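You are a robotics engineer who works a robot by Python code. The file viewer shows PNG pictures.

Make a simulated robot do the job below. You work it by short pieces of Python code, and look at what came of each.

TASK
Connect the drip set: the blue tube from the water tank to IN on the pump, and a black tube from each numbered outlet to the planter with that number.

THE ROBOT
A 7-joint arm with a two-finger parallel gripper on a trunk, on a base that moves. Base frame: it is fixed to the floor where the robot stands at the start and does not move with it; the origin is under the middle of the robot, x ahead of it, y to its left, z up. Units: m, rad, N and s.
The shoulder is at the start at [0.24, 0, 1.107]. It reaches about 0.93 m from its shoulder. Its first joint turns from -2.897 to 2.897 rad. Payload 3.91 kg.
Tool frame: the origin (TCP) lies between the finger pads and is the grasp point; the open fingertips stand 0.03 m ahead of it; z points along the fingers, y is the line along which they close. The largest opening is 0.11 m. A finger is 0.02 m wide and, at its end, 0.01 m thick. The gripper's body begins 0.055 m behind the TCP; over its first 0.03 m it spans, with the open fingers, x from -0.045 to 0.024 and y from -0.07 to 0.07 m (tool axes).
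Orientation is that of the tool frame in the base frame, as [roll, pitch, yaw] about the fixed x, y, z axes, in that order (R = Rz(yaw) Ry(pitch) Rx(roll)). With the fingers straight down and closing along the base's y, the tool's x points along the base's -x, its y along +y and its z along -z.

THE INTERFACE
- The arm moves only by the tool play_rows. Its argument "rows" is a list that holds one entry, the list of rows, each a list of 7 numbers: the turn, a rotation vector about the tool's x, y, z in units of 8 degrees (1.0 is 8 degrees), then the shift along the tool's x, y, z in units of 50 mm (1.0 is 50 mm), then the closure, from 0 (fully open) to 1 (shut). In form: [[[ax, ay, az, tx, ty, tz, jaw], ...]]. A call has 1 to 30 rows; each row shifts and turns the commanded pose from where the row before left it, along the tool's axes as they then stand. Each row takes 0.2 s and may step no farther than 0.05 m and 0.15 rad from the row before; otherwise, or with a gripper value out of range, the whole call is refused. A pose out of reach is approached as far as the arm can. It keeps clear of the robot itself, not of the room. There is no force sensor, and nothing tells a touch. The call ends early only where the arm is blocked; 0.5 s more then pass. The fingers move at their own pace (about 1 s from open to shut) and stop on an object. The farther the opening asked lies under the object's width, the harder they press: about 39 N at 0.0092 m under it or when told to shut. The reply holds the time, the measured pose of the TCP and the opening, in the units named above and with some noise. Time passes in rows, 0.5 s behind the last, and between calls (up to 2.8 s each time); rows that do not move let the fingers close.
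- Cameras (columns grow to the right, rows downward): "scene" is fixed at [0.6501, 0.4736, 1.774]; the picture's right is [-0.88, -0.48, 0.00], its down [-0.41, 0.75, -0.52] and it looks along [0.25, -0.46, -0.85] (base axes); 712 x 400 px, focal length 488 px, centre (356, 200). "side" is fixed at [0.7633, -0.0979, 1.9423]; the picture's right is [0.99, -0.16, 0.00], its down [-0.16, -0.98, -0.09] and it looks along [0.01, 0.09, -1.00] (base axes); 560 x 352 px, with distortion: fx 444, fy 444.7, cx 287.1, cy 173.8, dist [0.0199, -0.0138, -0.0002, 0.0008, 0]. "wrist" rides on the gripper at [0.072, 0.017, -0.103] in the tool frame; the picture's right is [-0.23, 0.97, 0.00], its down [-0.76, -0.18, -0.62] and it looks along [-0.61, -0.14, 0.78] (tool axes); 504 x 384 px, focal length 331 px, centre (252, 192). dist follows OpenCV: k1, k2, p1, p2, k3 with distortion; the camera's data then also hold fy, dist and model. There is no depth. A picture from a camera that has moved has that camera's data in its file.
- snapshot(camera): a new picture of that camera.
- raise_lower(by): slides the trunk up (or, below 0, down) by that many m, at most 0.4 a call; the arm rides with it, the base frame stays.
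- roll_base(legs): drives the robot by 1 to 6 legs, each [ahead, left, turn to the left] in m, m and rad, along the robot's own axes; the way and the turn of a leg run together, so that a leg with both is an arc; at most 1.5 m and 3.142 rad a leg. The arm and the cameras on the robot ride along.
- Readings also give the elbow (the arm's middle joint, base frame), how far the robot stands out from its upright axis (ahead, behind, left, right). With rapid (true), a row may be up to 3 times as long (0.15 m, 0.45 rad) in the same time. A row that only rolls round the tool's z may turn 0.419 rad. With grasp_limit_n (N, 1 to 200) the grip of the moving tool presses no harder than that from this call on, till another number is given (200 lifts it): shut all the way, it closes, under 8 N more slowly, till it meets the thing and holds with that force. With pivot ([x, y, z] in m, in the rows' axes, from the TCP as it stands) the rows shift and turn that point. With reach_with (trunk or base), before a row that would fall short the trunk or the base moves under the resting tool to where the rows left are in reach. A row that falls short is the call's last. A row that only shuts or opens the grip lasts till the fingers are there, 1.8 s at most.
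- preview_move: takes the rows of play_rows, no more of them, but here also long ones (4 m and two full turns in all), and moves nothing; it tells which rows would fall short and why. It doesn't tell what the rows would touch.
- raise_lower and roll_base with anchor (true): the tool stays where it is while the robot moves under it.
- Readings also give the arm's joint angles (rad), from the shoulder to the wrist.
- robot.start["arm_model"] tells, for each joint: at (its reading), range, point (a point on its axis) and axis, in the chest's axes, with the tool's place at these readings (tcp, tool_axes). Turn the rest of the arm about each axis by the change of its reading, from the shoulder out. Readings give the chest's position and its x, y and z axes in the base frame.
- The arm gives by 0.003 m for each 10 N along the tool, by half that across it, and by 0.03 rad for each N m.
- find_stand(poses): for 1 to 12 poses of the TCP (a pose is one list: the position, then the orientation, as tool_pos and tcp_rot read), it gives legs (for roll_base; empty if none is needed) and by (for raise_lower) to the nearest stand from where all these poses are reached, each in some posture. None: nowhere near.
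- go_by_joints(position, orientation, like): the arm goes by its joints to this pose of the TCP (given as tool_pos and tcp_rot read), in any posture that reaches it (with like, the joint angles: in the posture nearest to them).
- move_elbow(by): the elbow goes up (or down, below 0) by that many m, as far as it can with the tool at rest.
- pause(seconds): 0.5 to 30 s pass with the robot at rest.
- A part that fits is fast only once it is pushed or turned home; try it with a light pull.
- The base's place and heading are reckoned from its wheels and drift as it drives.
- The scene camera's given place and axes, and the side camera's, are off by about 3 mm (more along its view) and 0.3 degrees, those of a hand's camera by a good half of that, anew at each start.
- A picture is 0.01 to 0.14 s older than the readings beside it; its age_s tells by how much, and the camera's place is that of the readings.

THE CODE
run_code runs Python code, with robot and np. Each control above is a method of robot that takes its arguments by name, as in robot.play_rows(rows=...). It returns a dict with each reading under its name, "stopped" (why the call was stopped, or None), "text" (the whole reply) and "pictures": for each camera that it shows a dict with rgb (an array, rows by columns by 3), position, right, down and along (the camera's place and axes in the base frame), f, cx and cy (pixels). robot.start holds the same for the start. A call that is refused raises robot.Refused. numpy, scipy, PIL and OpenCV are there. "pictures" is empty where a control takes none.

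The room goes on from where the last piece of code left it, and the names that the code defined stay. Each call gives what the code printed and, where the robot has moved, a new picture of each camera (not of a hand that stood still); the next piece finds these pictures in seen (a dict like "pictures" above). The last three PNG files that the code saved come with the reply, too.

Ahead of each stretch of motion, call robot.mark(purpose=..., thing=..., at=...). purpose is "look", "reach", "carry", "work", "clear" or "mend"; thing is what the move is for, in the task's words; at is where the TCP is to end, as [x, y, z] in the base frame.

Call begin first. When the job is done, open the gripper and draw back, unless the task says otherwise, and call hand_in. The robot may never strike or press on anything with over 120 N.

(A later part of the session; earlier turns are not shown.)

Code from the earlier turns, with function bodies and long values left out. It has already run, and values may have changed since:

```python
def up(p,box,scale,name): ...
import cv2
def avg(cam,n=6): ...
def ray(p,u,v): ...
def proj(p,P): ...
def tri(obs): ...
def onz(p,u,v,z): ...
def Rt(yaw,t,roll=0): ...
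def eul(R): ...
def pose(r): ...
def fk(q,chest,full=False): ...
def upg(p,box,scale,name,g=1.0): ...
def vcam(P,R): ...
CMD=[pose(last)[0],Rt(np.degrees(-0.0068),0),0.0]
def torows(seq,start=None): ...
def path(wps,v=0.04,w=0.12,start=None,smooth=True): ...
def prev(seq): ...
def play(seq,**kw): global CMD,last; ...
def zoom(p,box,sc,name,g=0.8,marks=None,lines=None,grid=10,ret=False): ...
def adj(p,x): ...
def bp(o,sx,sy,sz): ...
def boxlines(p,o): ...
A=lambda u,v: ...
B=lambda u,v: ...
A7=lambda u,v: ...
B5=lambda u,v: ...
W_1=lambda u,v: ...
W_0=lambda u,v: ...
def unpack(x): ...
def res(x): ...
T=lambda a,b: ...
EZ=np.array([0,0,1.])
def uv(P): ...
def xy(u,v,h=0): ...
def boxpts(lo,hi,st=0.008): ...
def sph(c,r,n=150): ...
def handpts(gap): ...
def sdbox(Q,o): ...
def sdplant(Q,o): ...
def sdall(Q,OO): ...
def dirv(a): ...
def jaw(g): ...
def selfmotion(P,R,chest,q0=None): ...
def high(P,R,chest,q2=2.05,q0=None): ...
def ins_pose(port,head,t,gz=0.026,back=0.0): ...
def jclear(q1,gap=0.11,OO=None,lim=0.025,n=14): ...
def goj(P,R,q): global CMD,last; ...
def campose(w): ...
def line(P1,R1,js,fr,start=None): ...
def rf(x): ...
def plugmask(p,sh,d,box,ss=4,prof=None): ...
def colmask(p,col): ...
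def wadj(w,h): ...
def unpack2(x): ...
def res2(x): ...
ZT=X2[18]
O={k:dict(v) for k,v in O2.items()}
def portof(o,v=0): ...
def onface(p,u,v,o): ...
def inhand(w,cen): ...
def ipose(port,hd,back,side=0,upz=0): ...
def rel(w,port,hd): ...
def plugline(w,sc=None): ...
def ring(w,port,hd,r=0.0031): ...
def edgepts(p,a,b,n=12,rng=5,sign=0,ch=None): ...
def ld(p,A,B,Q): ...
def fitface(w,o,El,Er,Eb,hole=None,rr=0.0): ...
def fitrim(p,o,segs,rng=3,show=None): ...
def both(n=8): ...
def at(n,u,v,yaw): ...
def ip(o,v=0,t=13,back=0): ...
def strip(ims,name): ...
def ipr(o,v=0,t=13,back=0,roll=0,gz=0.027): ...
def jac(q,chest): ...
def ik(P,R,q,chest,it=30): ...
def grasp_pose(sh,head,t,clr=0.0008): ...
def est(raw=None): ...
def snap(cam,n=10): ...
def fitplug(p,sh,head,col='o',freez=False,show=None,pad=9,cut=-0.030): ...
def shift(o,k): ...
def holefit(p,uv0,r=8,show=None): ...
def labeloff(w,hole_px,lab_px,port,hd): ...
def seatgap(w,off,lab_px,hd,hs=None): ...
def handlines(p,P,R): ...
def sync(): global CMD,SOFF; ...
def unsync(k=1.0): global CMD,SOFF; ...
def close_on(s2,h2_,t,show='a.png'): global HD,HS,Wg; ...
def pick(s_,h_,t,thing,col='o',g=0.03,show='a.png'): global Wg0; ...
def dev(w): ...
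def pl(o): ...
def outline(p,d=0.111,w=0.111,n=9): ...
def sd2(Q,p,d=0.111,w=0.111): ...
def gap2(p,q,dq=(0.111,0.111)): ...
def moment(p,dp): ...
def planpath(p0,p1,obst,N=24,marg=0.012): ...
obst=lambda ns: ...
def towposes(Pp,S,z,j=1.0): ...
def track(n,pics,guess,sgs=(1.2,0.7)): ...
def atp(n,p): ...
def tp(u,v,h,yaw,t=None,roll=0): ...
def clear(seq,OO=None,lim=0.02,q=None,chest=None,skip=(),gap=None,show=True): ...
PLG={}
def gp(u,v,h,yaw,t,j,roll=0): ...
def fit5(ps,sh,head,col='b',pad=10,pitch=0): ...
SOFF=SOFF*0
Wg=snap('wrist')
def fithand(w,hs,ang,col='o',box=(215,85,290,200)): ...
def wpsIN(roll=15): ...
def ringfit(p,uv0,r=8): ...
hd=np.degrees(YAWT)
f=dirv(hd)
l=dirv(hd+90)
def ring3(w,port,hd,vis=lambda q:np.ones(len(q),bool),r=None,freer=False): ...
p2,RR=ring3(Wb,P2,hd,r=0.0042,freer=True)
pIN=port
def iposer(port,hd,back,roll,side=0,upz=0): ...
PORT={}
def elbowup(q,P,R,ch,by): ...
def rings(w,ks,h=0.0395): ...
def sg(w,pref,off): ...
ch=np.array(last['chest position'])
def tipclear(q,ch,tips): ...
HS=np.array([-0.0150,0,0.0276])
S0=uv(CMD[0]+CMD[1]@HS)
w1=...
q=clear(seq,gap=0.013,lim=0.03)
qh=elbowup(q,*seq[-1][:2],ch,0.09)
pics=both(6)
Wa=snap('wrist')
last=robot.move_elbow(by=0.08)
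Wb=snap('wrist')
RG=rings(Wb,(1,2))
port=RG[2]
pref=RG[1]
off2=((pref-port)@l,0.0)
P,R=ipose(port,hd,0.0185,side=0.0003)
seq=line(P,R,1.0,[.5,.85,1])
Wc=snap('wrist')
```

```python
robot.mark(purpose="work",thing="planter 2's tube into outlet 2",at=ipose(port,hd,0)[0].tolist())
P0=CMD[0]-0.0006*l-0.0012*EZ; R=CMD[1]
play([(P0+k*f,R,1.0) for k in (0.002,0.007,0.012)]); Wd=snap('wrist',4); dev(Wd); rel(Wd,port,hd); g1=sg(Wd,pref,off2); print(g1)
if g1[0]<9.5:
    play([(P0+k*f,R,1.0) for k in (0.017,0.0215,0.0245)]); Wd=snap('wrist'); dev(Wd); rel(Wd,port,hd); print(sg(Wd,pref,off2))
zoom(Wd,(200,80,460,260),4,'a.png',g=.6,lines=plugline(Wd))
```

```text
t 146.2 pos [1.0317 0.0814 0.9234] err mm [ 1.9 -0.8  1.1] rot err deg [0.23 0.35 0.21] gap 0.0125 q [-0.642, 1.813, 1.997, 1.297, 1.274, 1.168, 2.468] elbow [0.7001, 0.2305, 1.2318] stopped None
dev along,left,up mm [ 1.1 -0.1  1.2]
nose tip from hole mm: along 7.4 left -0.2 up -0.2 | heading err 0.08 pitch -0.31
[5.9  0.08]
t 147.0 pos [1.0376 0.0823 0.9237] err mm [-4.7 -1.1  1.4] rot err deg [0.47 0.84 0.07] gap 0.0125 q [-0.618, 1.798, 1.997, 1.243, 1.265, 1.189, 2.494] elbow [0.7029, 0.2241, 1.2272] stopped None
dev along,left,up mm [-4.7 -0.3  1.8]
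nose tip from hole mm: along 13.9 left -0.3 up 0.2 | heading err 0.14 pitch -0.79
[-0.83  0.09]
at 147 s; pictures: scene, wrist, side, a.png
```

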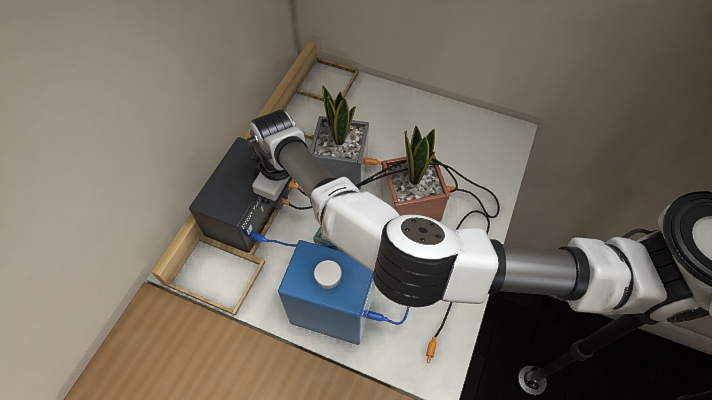

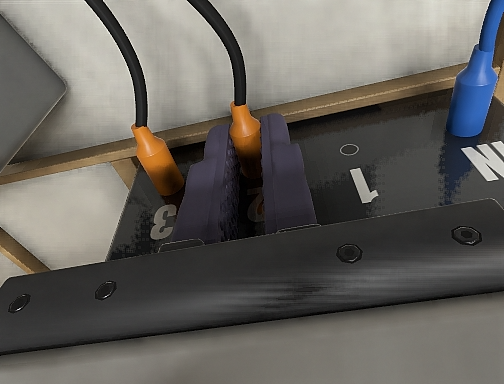

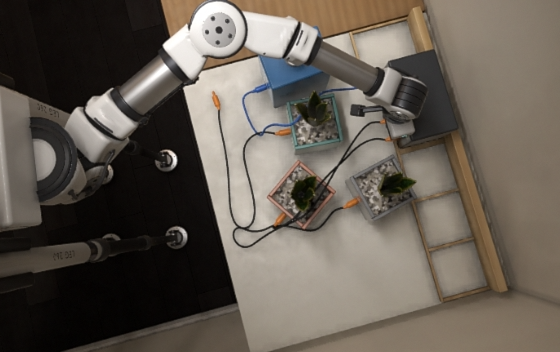

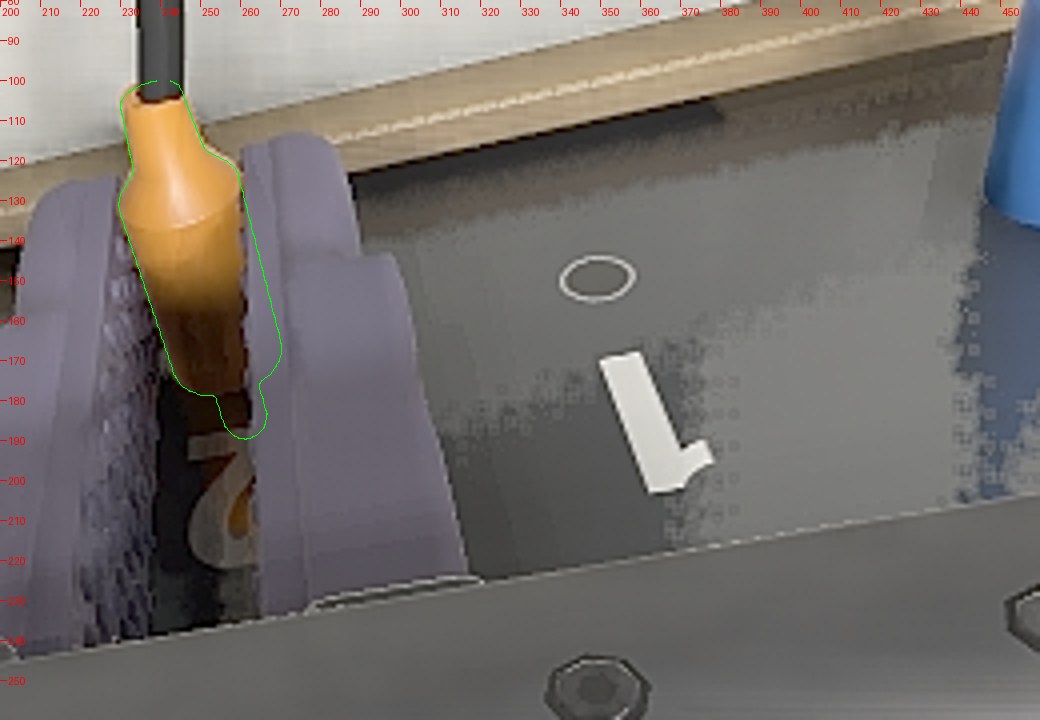

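```python
P0=CMD[0].copy()
play([(P0-k*f,R,1.0) for k in (0.005,0.0095)]); We=snap('wrist'); dev(We); rel(We,port,hd); print(sg(We,pref,off2))
ims=[zoom(w_,(225,140,285,230),7,None,g=.45,lines=plugline(w_),ret=True) for w_ in (Wd,We)]; strip(ims,'a.png')
pics=both(6); sA,hA,c_=fitplug(pics['side'],*PLG['A2'],pad=4); print(sA,hA,PLG['A2'])
print(fit5([We],pIN,hd,col='b'),pIN); print(fit5([We],PORT[3],hd,col='o'),PORT[3])
zoom(pics['side'],(190,60,440,310),4,'b.png',g=0.7)
```

```text
t 147.9 pos [1.0357 0.0821 0.9251] err mm [ 2.9 -0.4  2.8] rot err deg [ 0.28 -0.22  0.16] gap 0.0125 q [-0.637, 1.81, 1.997, 1.286, 1.279, 1.164, 2.47] elbow [0.6979, 0.2293, 1.2304] stopped None
dev along,left,up mm [ 2.5 -1.   1.8]
nose tip from hole mm: along 12.0 left -1.1 up 0.7 | heading err 0.10 pitch 0.17
[-0.43  0.14]
[0.6371 0.2146 0.8648] 101.15103446623186 (array([0.6345, 0.2184, 0.8648]), np.float64(103.42441964111651))
(array([1.041 , 0.1699, 0.9098]), np.float64(-12.270669659225625), np.float64(25.45134090131078), np.float64(306.24091635075035)) [1.0447 0.1785 0.8972]
(array([1.0496, 0.0437, 0.9071]), np.float64(0.7690862182312808), np.float64(-7.422913723485562), np.float64(267.48771204756224)) [1.0592 0.0401 0.8972]
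at 148 s; pictures: scene, wrist, side, a.png, b.png
```

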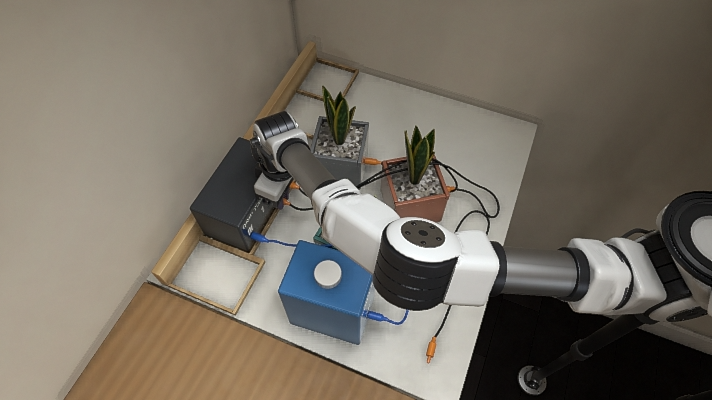

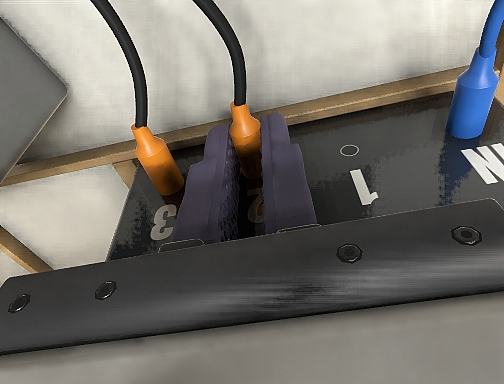

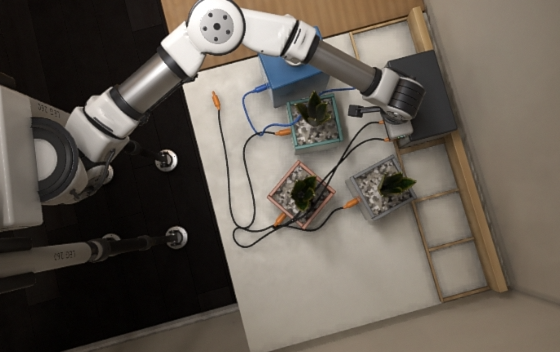

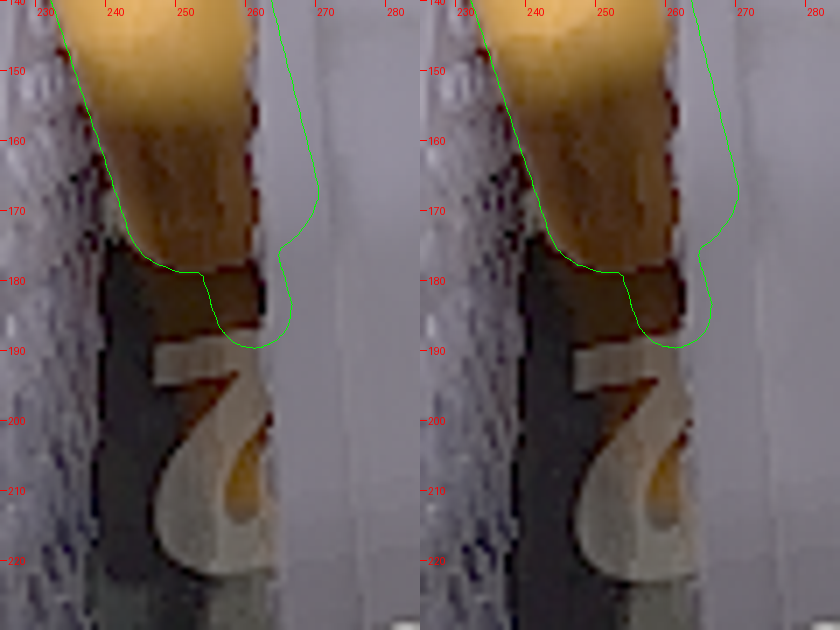

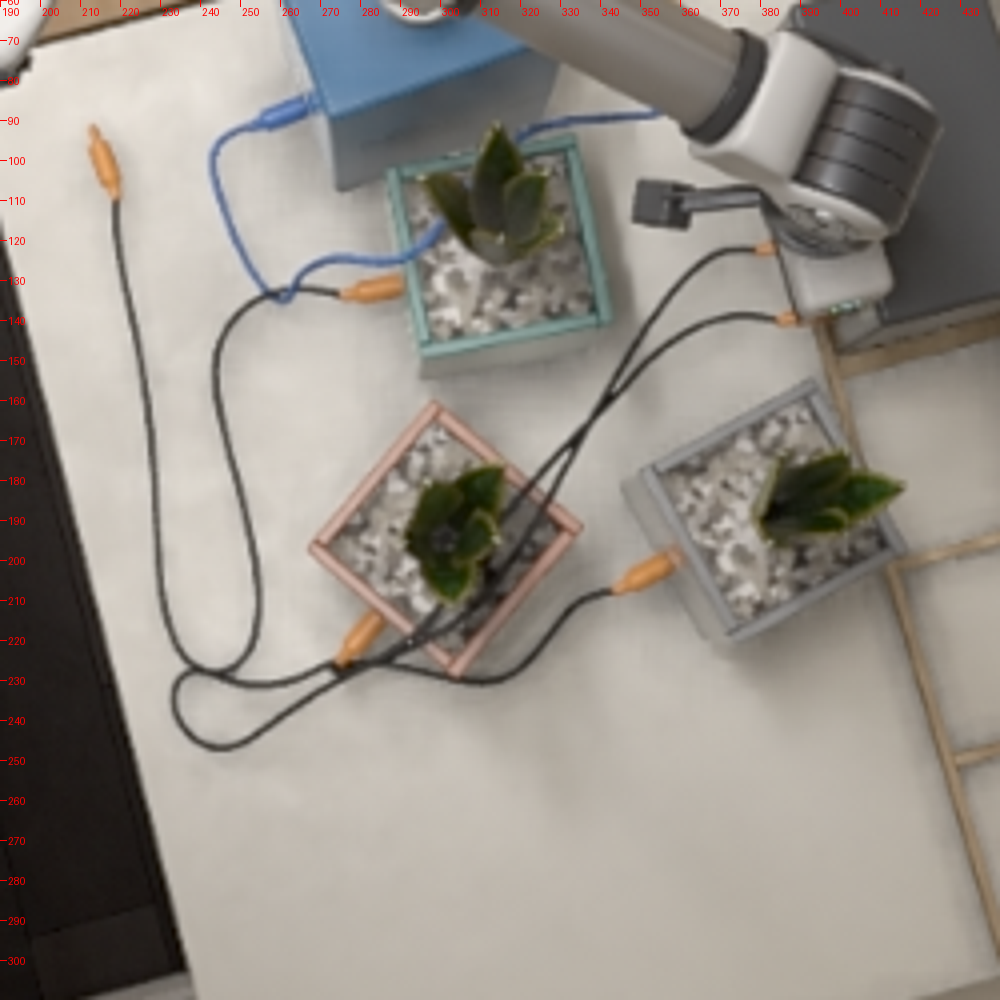

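```python
play([(P0-0.012*f,R,1.0)]); We2_=snap('wrist'); dev(We2_); rel(We2_,port,hd); print(sg(We2_,pref,off2))
def shiftpx(a,b,box):
    A_=np.asarray(a['rgb'],np.float32).mean(2); B__=np.asarray(b['rgb'],np.float32).mean(2)
    T_=A_[box[1]:box[3],box[0]:box[2]]; M=np.array([[1,0,box[0]],[0,1,box[1]]],np.float32)
    cc,M=cv2.findTransformECC(T_,B__,M,cv2.MOTION_TRANSLATION,(3,100,1e-5),None,3); return np.round(M[:,2]-box[:2],2)
for w_ in (We,We2_): print('label',shiftpx(Wd,w_,(242,182,262,228)),'ring1',shiftpx(Wd,w_,(335,138,385,210)),'bar',shiftpx(Wd,w_,(380,60,450,100)),'plug',shiftpx(Wd,w_,(226,95,262,130)))
```

```text
t 148.2 pos [1.0353 0.0821 0.925 ] err mm [ 5.  -0.1  2.7] rot err deg [ 0.18 -0.29  0.14] gap 0.0125 q [-0.639, 1.81, 1.995, 1.29, 1.281, 1.161, 2.468] elbow [0.6998, 0.2289, 1.2324] stopped None
dev along,left,up mm [ 4.6 -1.4  2. ]
nose tip from hole mm: along 11.7 left -1.6 up 1.0 | heading err 0.08 pitch 0.30
[-0.35  0.15]
label [-0.01  0.84] ring1 [0.1  1.46] bar [-0.69  3.09] plug [-0.11  0.07]
label [-0.05  0.88] ring1 [0.09 1.72] bar [-0.41  3.93] plug [0.01 0.27]
at 148 s; pictures: scene, wrist, side
```

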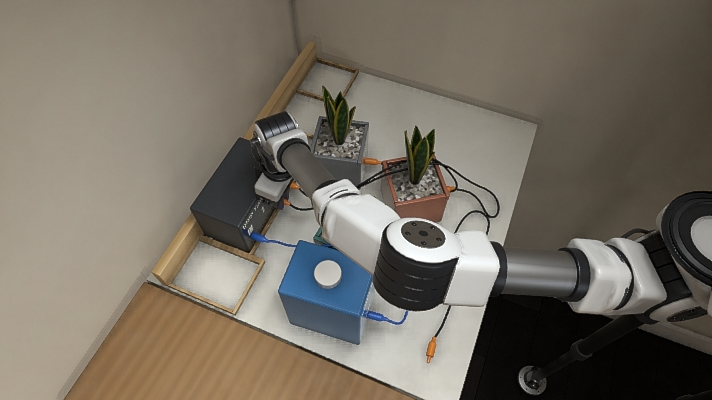

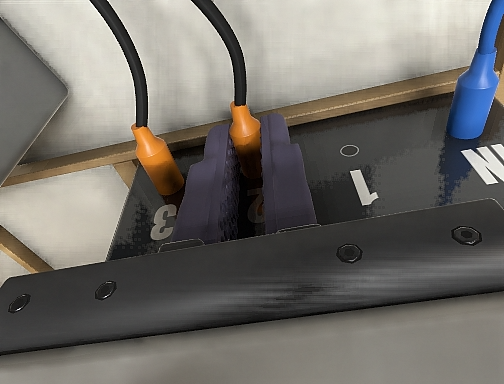

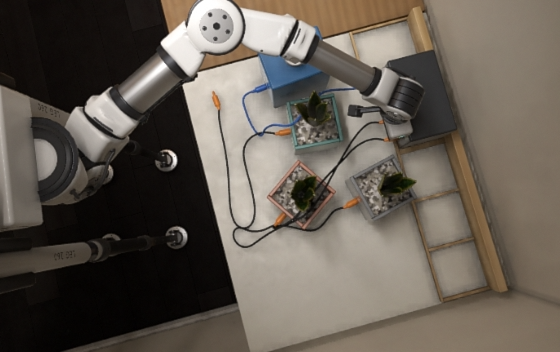

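```python
Pn=P0-0.006*f; J=jaw(0.03); R=CMD[1]
Pg,Rg,gz=grasp_pose(sA,hA,6); Ppre=Pg-0.05*Rg[:,2]; print(uv(sA))
wps=[(Pn-0.04*R[:,2],R,J),gp(-0.026,-0.025,0.14,3,3,J),gp(-0.045,0.0,0.23,5,2,J),gp(-0.14,0.08,0.28,25,2,J),gp(-0.30,0.135,0.24,62,3,J),gp(-0.40,0.135,0.14,90,5,J),(Ppre,Rg,J)]
seq=[(Pn,R,1.0),(Pn,R,J),(Pn,R,J)]+path(wps,v=0.045,start=(Pn,R,J)); print(len(seq)); q=clear(seq,gap=0.03,lim=0.025); prev(seq)
clear(line(Pg,Rg,J,[.3,.62,.87,1],start=seq[-1]),q=q,gap=.03,lim=.03)
```

```text
[-0.4063  0.1462  0.0066]
24
clear mm: {'rail-pump': (10, 0), 'boss-pump': (10, 0), 'fingers-pump': (10, 0), 'forearm-greenplant': (19, 0), 'elbow-greenplant': (23, 0), 'cam-greenplant': (23, 4)} ik 0.0002 q [-1.71  1.79  1.69  2.55  1.61  1.41  0.55] max q4,q7 2.55 2.48 elbow [0.381  0.4009 1.2318]
24 rows: every row is in reach
clear mm: {'fingers-table': (2, 3)} ik 0.0002 q [-1.69  1.72  1.86  2.52  1.78  1.37  0.53] max q4,q7 2.54 0.54 elbow [0.388  0.4057 1.2042]
at 148 s; pictures: scene, wrist, side
```

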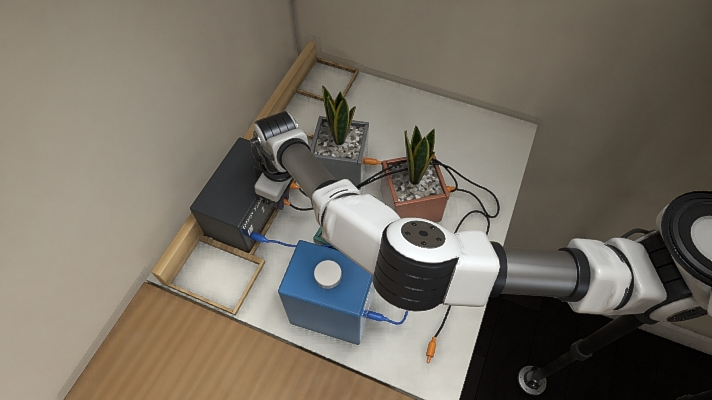

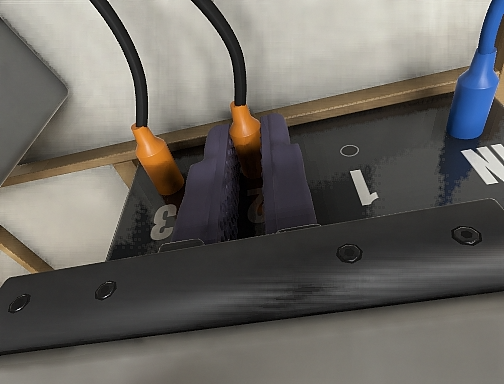

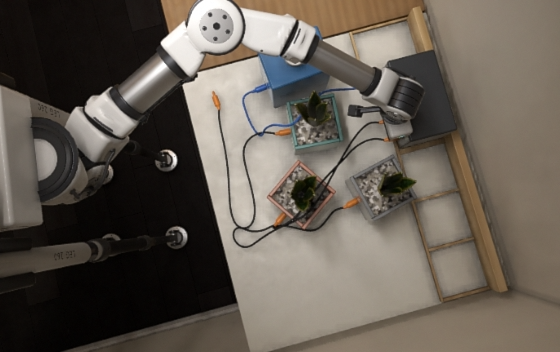

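```python
robot.mark(purpose="clear",thing="plug in outlet 2",at=seq[5][0].tolist())
play(seq[:6]); Wr=snap('wrist',4); zoom(Wr,(100,20,504,260),3,'b.png',g=.6)
robot.mark(purpose="reach",thing="free plug of planter 1's black tube",at=Pg.tolist())
play(seq[6:])
sync(); Ww=snap('wrist'); s_,h_,c_=fitplug(Ww,sA,hA,show='a.png'); print(s_,h_,c_); print(fit5([Ww],s_,h_,col='o'))
```

```text
t 150.3 pos [1.0302 0.0825 1.034 ] err mm [-0.7  0.7  2.4] rot err deg [0.38 0.04 0.17] gap 0.0297 q [-0.639, 1.937, 1.887, 1.218, 1.15, 1.382, 2.485] elbow [0.691, 0.2205, 1.2783] stopped None
t 154.3 pos [0.6406 0.1913 0.9413] err mm [-1.1 -0.2  0.6] rot err deg [-0.02  0.2   0.15] gap 0.0297 q [-1.714, 1.826, 1.705, 2.546, 1.592, 1.375, 0.543] elbow [0.3828, 0.4013, 1.2418] stopped None
sync mm [-0.3 -0.4  0.9] deg [-0.02  0.08  0.13] cum [-6.4  3.3  1.6]
[0.6359 0.218  0.8648] 99.94290763971507 10.659243390177764
(array([0.6359, 0.218 , 0.865 ]), np.float64(100.07791672496171), np.float64(1.1067595158836834), np.float64(10.431006578676417))
at 154 s; pictures: scene, wrist, side, b.png, a.png
```

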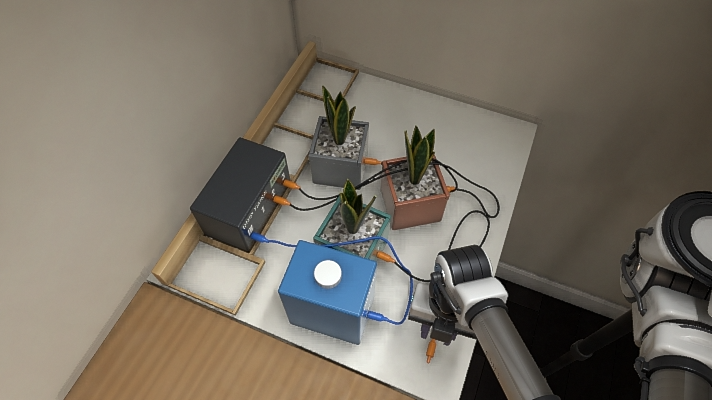

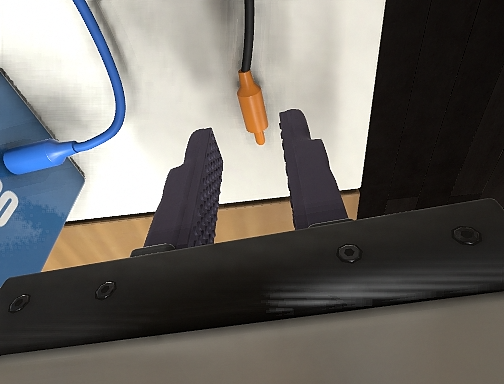

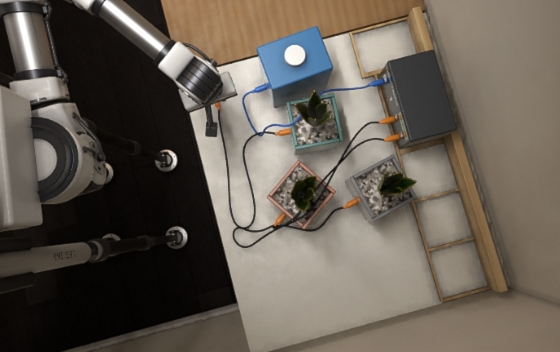

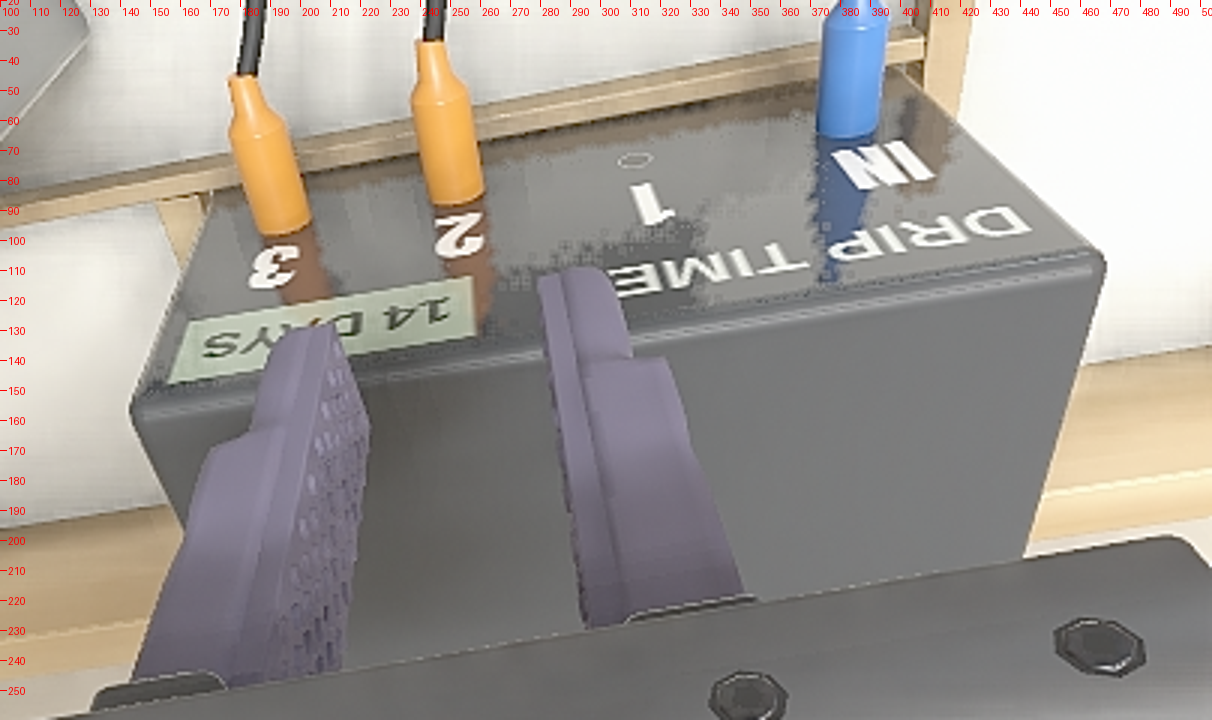

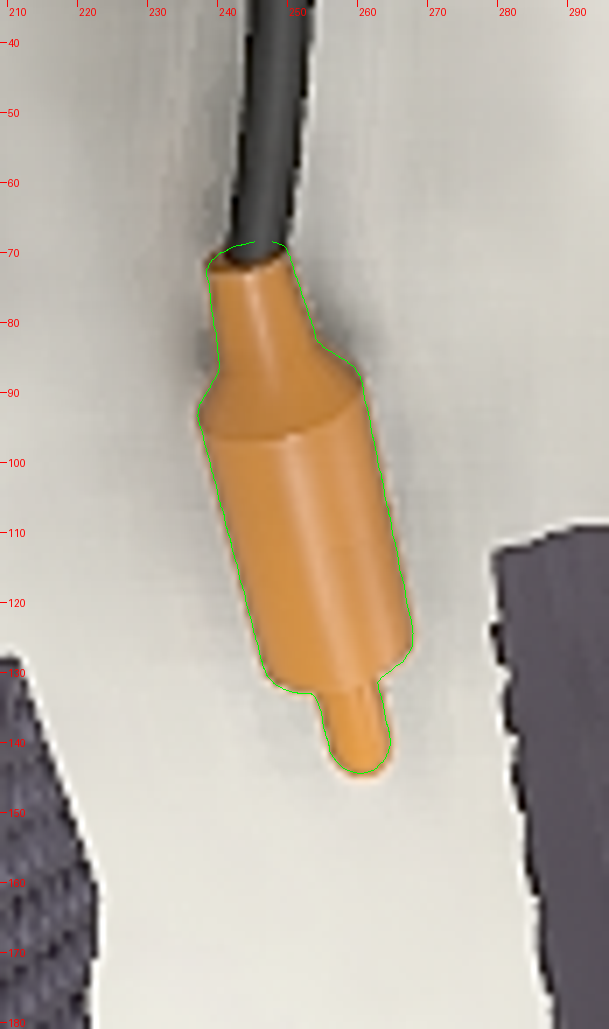

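```python
SOFF=SOFF*0
ok=pick(s_,h_,6,"free plug of planter 1's black tube"); print(ok)
if ok: print(fithand(Wg,HS,6,'o'))
```

```text
t 155.4 pos [0.6407 0.1997 0.8925] err mm [ 1.6 -0.3  1.3] rot err deg [ 0.16 -0.18  0.22] gap 0.0297 q [-1.691, 1.766, 1.876, 2.519, 1.766, 1.325, 0.55] elbow [0.3885, 0.4059, 1.2189] stopped None
sync mm [ 1.9 -0.2  0.9] deg [ 0.12 -0.12  0.16] cum [ 1.9 -0.2  0.9]
refit [ 0.0002 -0.0001  0.    ] 99.98438989944798 18.62966116673403 lowest corner 0.0018839793868471455 centre in tool [-0.0037  0.0017  0.0279]
t 156.3 pos [0.639  0.2003 0.8913] err mm [-0.3  0.3  0.5] rot err deg [ 0.16 -0.18  0.18] gap 0.0124 q [-1.696, 1.765, 1.88, 2.52, 1.77, 1.323, 0.55] elbow [0.3894, 0.4032, 1.2211] stopped None
sync mm [0.4 0.7 0.4] deg [ 0.11 -0.14  0.16] cum [2.3 0.4 1.3]
in hand [-0.0148  0.      0.0281] [-0.9944  0.      0.106 ] lowest 0.0009653654086603236
True
fit [-0.014   0.0001  0.0266] tilt 7.341254665050219 42.74218098554515
(array([-0.014 ,  0.0001,  0.0266]), array([-0.9918,  0.    ,  0.1278]))
at 156 s; pictures: scene, wrist, side, a.png
```

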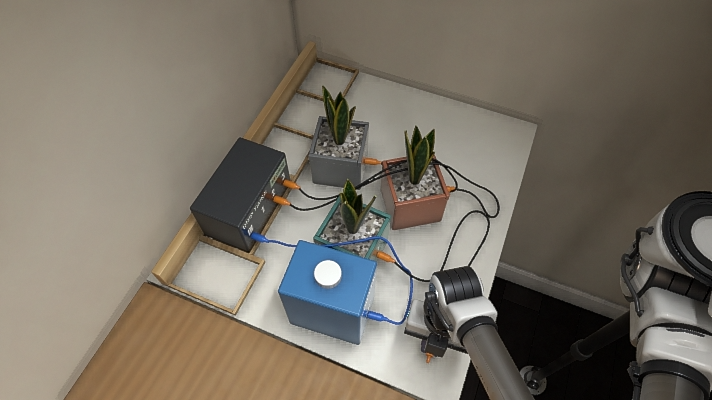

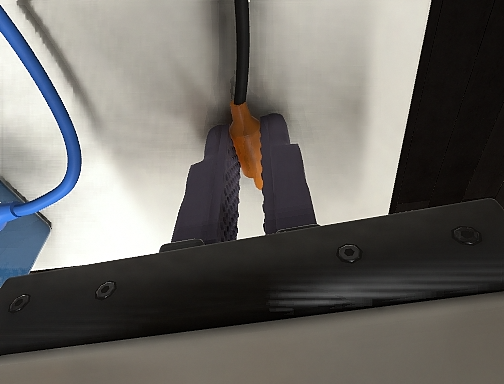

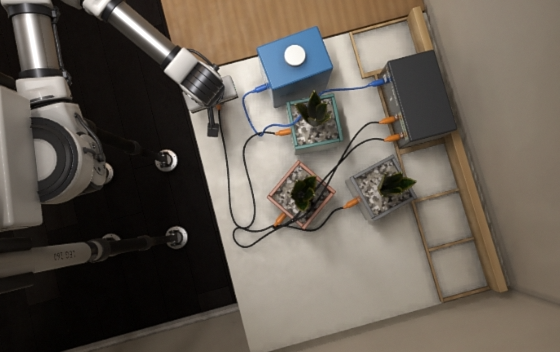

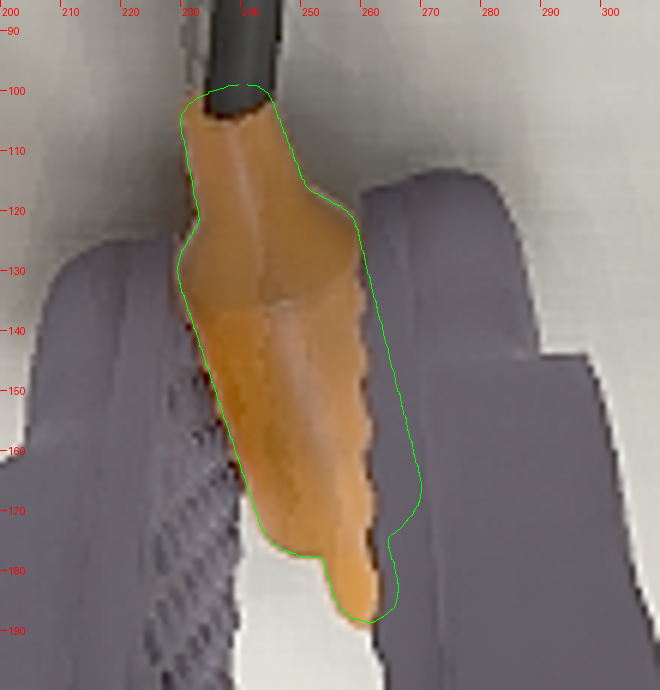

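```python
S0=uv(CMD[0]+CMD[1]@HS); print(S0)
w1=[tp(S0[0]+0.002,S0[1]+0.005,0.06,88,4),tp(-0.38,0.15,0.15,62,2),tp(-0.31,0.125,0.205,25,2),tp(-0.19,0.095,0.215,0,2),tp(-0.085,0.075,0.205,-12,1),tp(-0.038,0.045,0.17,-12,1),tp(-0.03,0.032,0.125,-9,1),tp(-0.03,0.028,0.09,-6,2)]
seq=path(w1,v=0.04); print(len(seq)); q=clear(seq,gap=0.013,lim=0.03); prev(seq)
s2_=path([tp(-0.031,0.026,0.04,0,5)],v=.025,start=seq[-1])
for by in (0.0,0.05,0.08):
    qh=elbowup(q,*seq[-1][:2],ch,by) if by else q; print(by,np.round(qh,2)); q3=clear(s2_,q=qh,gap=.013,lim=.03)
    clear(path([tp(-0.02,0.02,0.039,0),tp(0.0,0.02,0.039,0)],v=.006,start=s2_[-1]),q=q3,gap=.013,lim=.03)
```

```text
[-0.4065  0.1497  0.0066]
21
clear mm: {'fingers-table': (27, 0), 'fingers-cap': (28, 13), 'fingers-greenplant': (20, 14), 'rail-greenplant': (29, 15), 'cam-greenplant': (28, 20)} ik 0.0 q [-0.81  1.66  1.62  1.33  1.49  1.51  2.63] max q4,q7 2.53 2.78 elbow [0.6704 0.2821 1.1882]
21 rows: every row is in reach
0.0 [-0.81  1.66  1.62  1.33  1.49  1.51  2.63]
clear mm: {'cam-greenplant': (21, 2), 'boss-pump': (16, 2), 'forearm-greenplant': (23, 2)} ik 0.0 q [-0.83  1.6   1.68  1.39  1.58  1.4   2.47] max q4,q7 1.39 2.58 elbow [0.6655 0.2893 1.1644]
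clear mm: {'rail-pump': (10, 5), 'boss-pump': (10, 5), 'cam-greenplant': (22, 0), 'forearm-greenplant': (21, 1), 'fingers-pump': (5, 5)} ik 0.0001 q [-0.75  1.58  1.68  1.26  1.59  1.39  2.53] max q4,q7 1.38 2.53 elbow [0.6838 0.2674 1.1605]
0.05 [-0.78  1.82  1.84  1.32  1.28  1.35  2.66]
clear mm: {'cam-greenplant': (21, 2), 'boss-pump': (16, 2), 'forearm-greenplant': (27, 2)} ik 0.0 q [-0.79  1.77  1.9   1.39  1.36  1.22  2.49] max q4,q7 1.39 2.6 elbow [0.6701 0.2765 1.2194]
clear mm: {'rail-pump': (10, 5), 'boss-pump': (10, 5), 'cam-greenplant': (22, 0), 'forearm-greenplant': (26, 1), 'fingers-pump': (5, 5)} ik 0.0001 q [-0.72  1.74  1.9   1.26  1.36  1.23  2.55] max q4,q7 1.38 2.55 elbow [0.6876 0.2567 1.2084]
0.08 [-0.74  1.92  1.98  1.32  1.13  1.25  2.7 ]
clear mm: {'cam-greenplant': (21, 2), 'boss-pump': (16, 2), 'forearm-greenplant': (29, 2)} ik 0.0002 q [-0.75  1.86  2.03  1.39  1.23  1.12  2.52] max q4,q7 1.39 2.64 elbow [0.6735 0.2626 1.2483]
clear mm: {'rail-pump': (10, 5), 'boss-pump': (10, 5), 'cam-greenplant': (22, 0), 'forearm-greenplant': (29, 0), 'fingers-pump': (5, 5)} ik 0.0001 q [-0.68  1.82  2.03  1.26  1.23  1.14  2.57] max q4,q7 1.38 2.57 elbow [0.6904 0.2449 1.2338]
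at 156 s; pictures: scene, wrist, side
```

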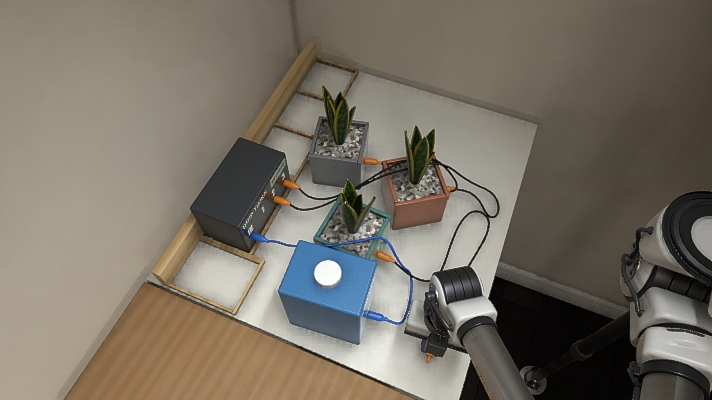

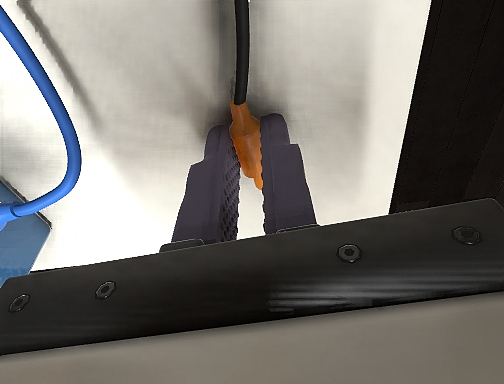

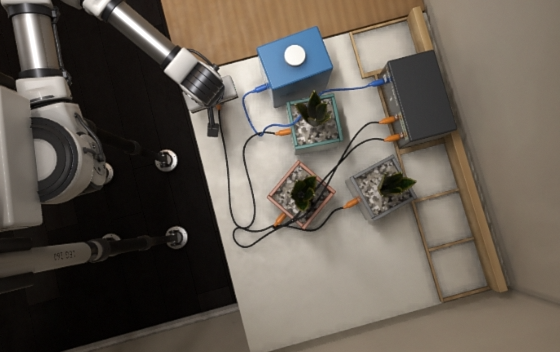

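```python
unsync(1.0)
seq=path(w1+[tp(-0.032,0.0255,0.04,0,5)],v=0.038); clear(seq,gap=0.013,lim=0.03)
robot.mark(purpose="carry",thing="planter 1's black tube to outlet 1",at=ipose(PORT[1],hd,0)[0].tolist())
play(seq); pics=both(6); zoom(pics['side'],(190,40,440,290),4,'a.png',g=0.7); zoom(pics['scene'],(240,120,520,370),4,'b.png',g=0.7)
Wb=snap('wrist'); dev(Wb); print(uv(Wb['P']+Wb['R']@HS))
zoom(Wb,(140,80,440,260),4,'c.png',g=.6,lines=plugline(Wb)+[ring(Wb,PORT[k],hd,RR) for k in PORT])
RG=rings(Wb,(1,))
```

```text
clear mm: {'fingers-table': (24, 0), 'fingers-greenplant': (20, 14), 'fingers-cap': (27, 13), 'cam-greenplant': (20, 22), 'boss-pump': (16, 22), 'forearm-greenplant': (22, 22)} ik 0.0 q [-0.83  1.6   1.68  1.4   1.58  1.4   2.47] max q4,q7 2.53 2.77 elbow [0.6651 0.2898 1.1646]
t 161.5 pos [1.0078 0.1272 0.9254] err mm [ 3.2 -2.7  0.5] rot err deg [-0.01  0.47 -0.44] gap 0.0124 q [-0.826, 1.585, 1.667, 1.377, 1.588, 1.419, 2.487] elbow [0.6688, 0.2868, 1.1625] stopped None
dev along,left,up mm [ 2.2 -1.9  0.1]
[-0.03    0.0235  0.0399]
1 [-0.005   0.0186  0.0395]
at 161 s; pictures: scene, wrist, side, a.png, b.png, c.png
```

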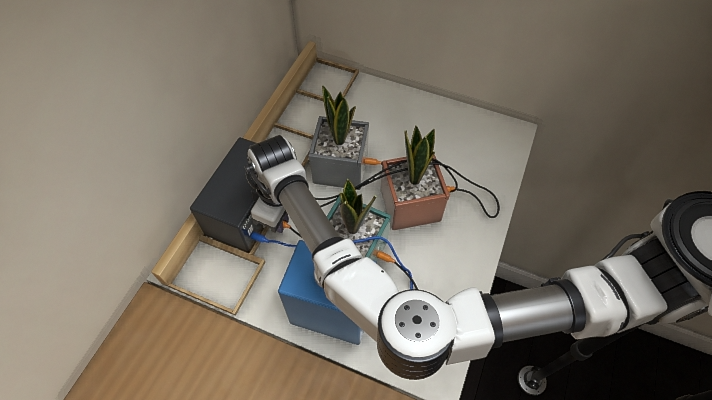

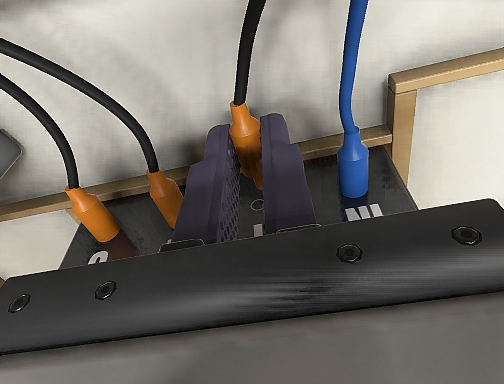

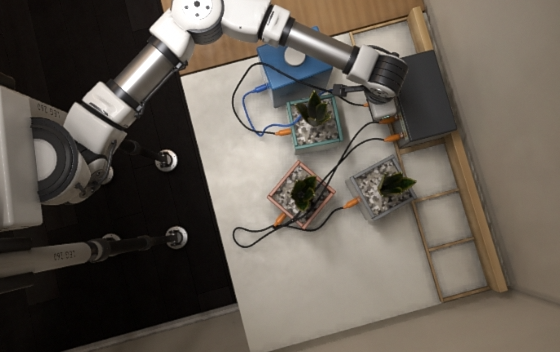

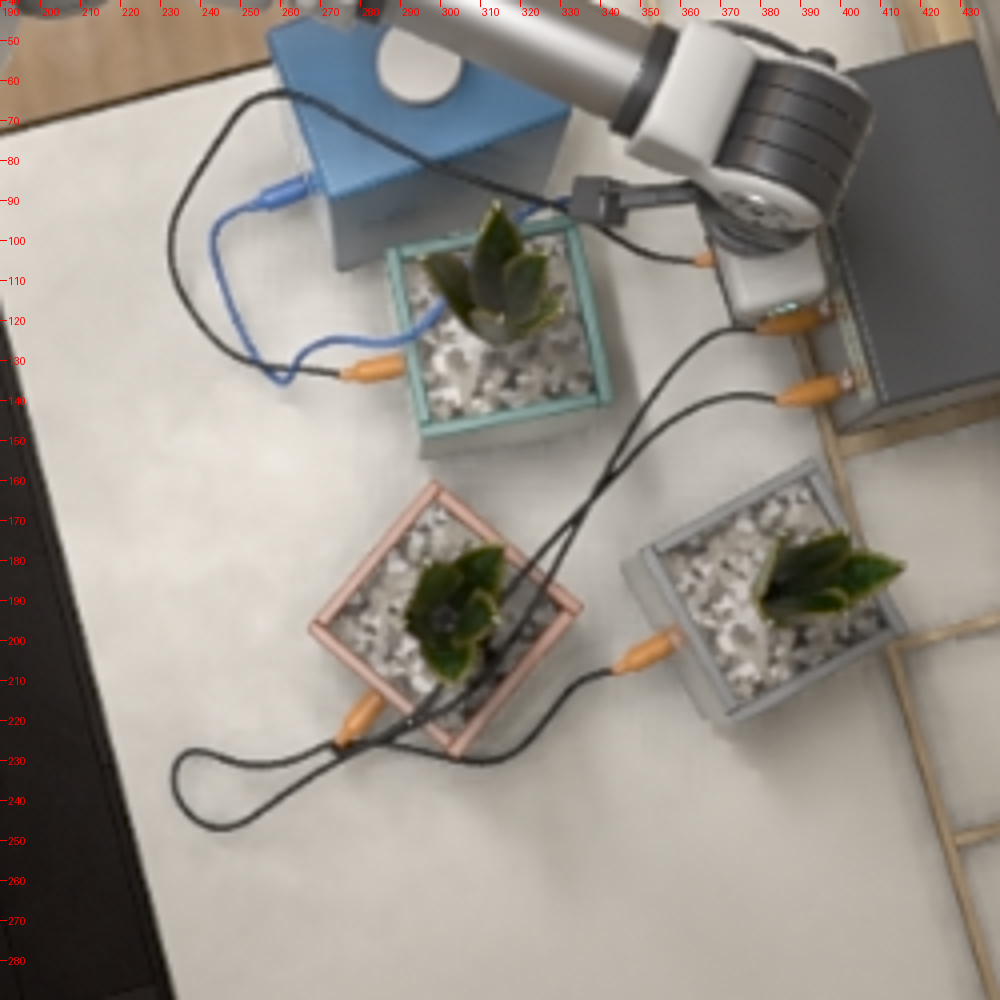

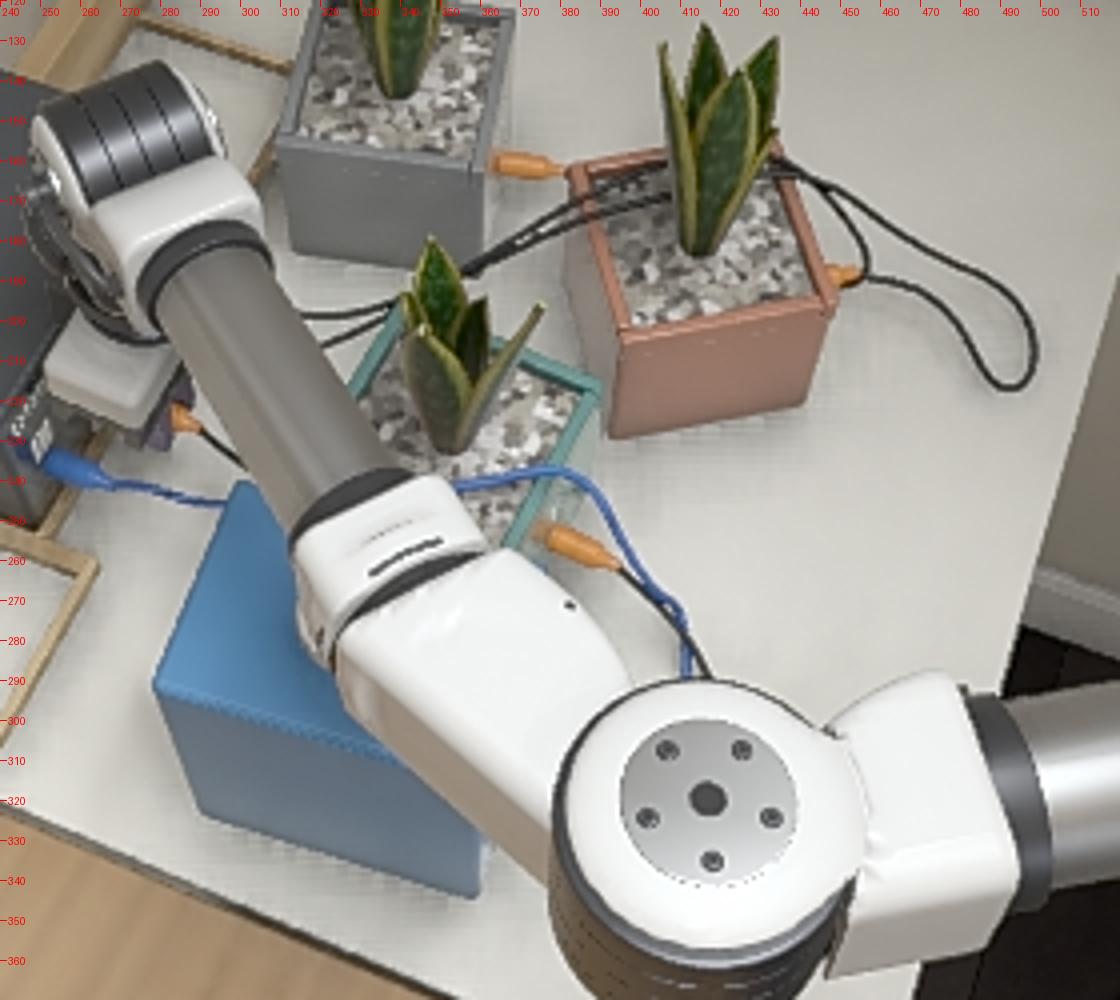

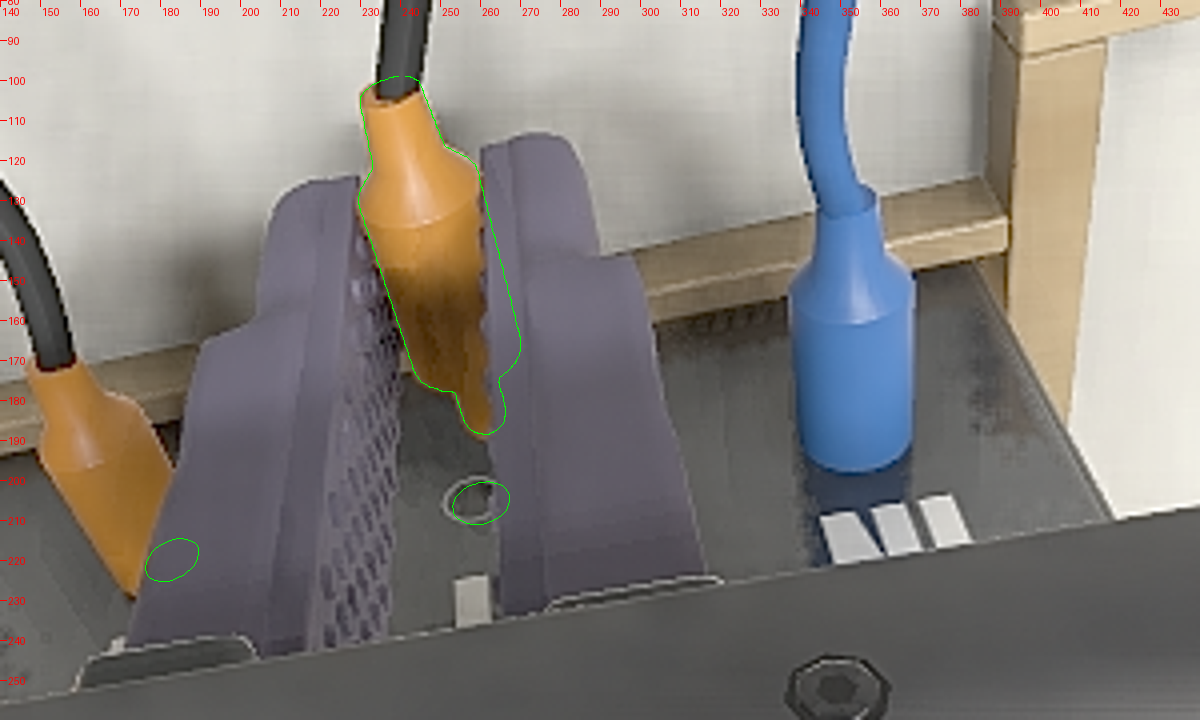

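```python
p1,_=ring3(Wb,RG[1],hd,vis=lambda q:q[:,0]<261,r=RR); port=onz(Wb,*proj(Wb,p1),ZT+0.0395); print(uv(p1),uv(port))
offL=labeloff(Wb,proj(Wb,port),(257.7,224.0),port,hd); print(offL)
sync()
P,R=ipose(port,hd,0.0165)
seq=line(P,R,1.0,[.5,.85,1]); clear(seq,gap=.013,lim=.02)
play(seq); Wc=snap('wrist'); dev(Wc); rel(Wc,port,hd)
zoom(Wc,(225,150,285,230),12,'b.png',g=.6,lines=[ring(Wc,port,hd,RR)]+plugline(Wc),marks=[proj(Wc,port+offL[0]*l+offL[1]*EZ)])
```

```text
[-0.005   0.0187  0.0395] [-0.005   0.0187  0.0395]
(np.float64(-0.0008833070837073772), np.float64(0.013487427302790178))
sync mm [ 2.4 -1.7  0.1] deg [ 0.06  0.56 -0.41] cum [ 2.4 -1.7  0.1]
clear mm: {'boss-pump': (13, 2), 'forearm-greenplant': (20, 2)} ik 0.0001 q [-0.81  1.58  1.67  1.37  1.61  1.4   2.47] max q4,q7 1.37 2.48 elbow [0.6711 0.2828 1.1599]
t 162.4 pos [1.015  0.125  0.9234] err mm [-0.1  0.8 -0.7] rot err deg [ 0.13 -0.38  0.08] gap 0.0124 q [-0.815, 1.583, 1.669, 1.372, 1.611, 1.391, 2.468] elbow [0.6705, 0.2828, 1.1611] stopped None
dev along,left,up mm [ 0.   0.3 -0.3]
nose tip from hole mm: along -3.3 left 0.4 up -0.1 | heading err 0.07 pitch 0.33
at 162 s; pictures: scene, wrist, side, b.png
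```

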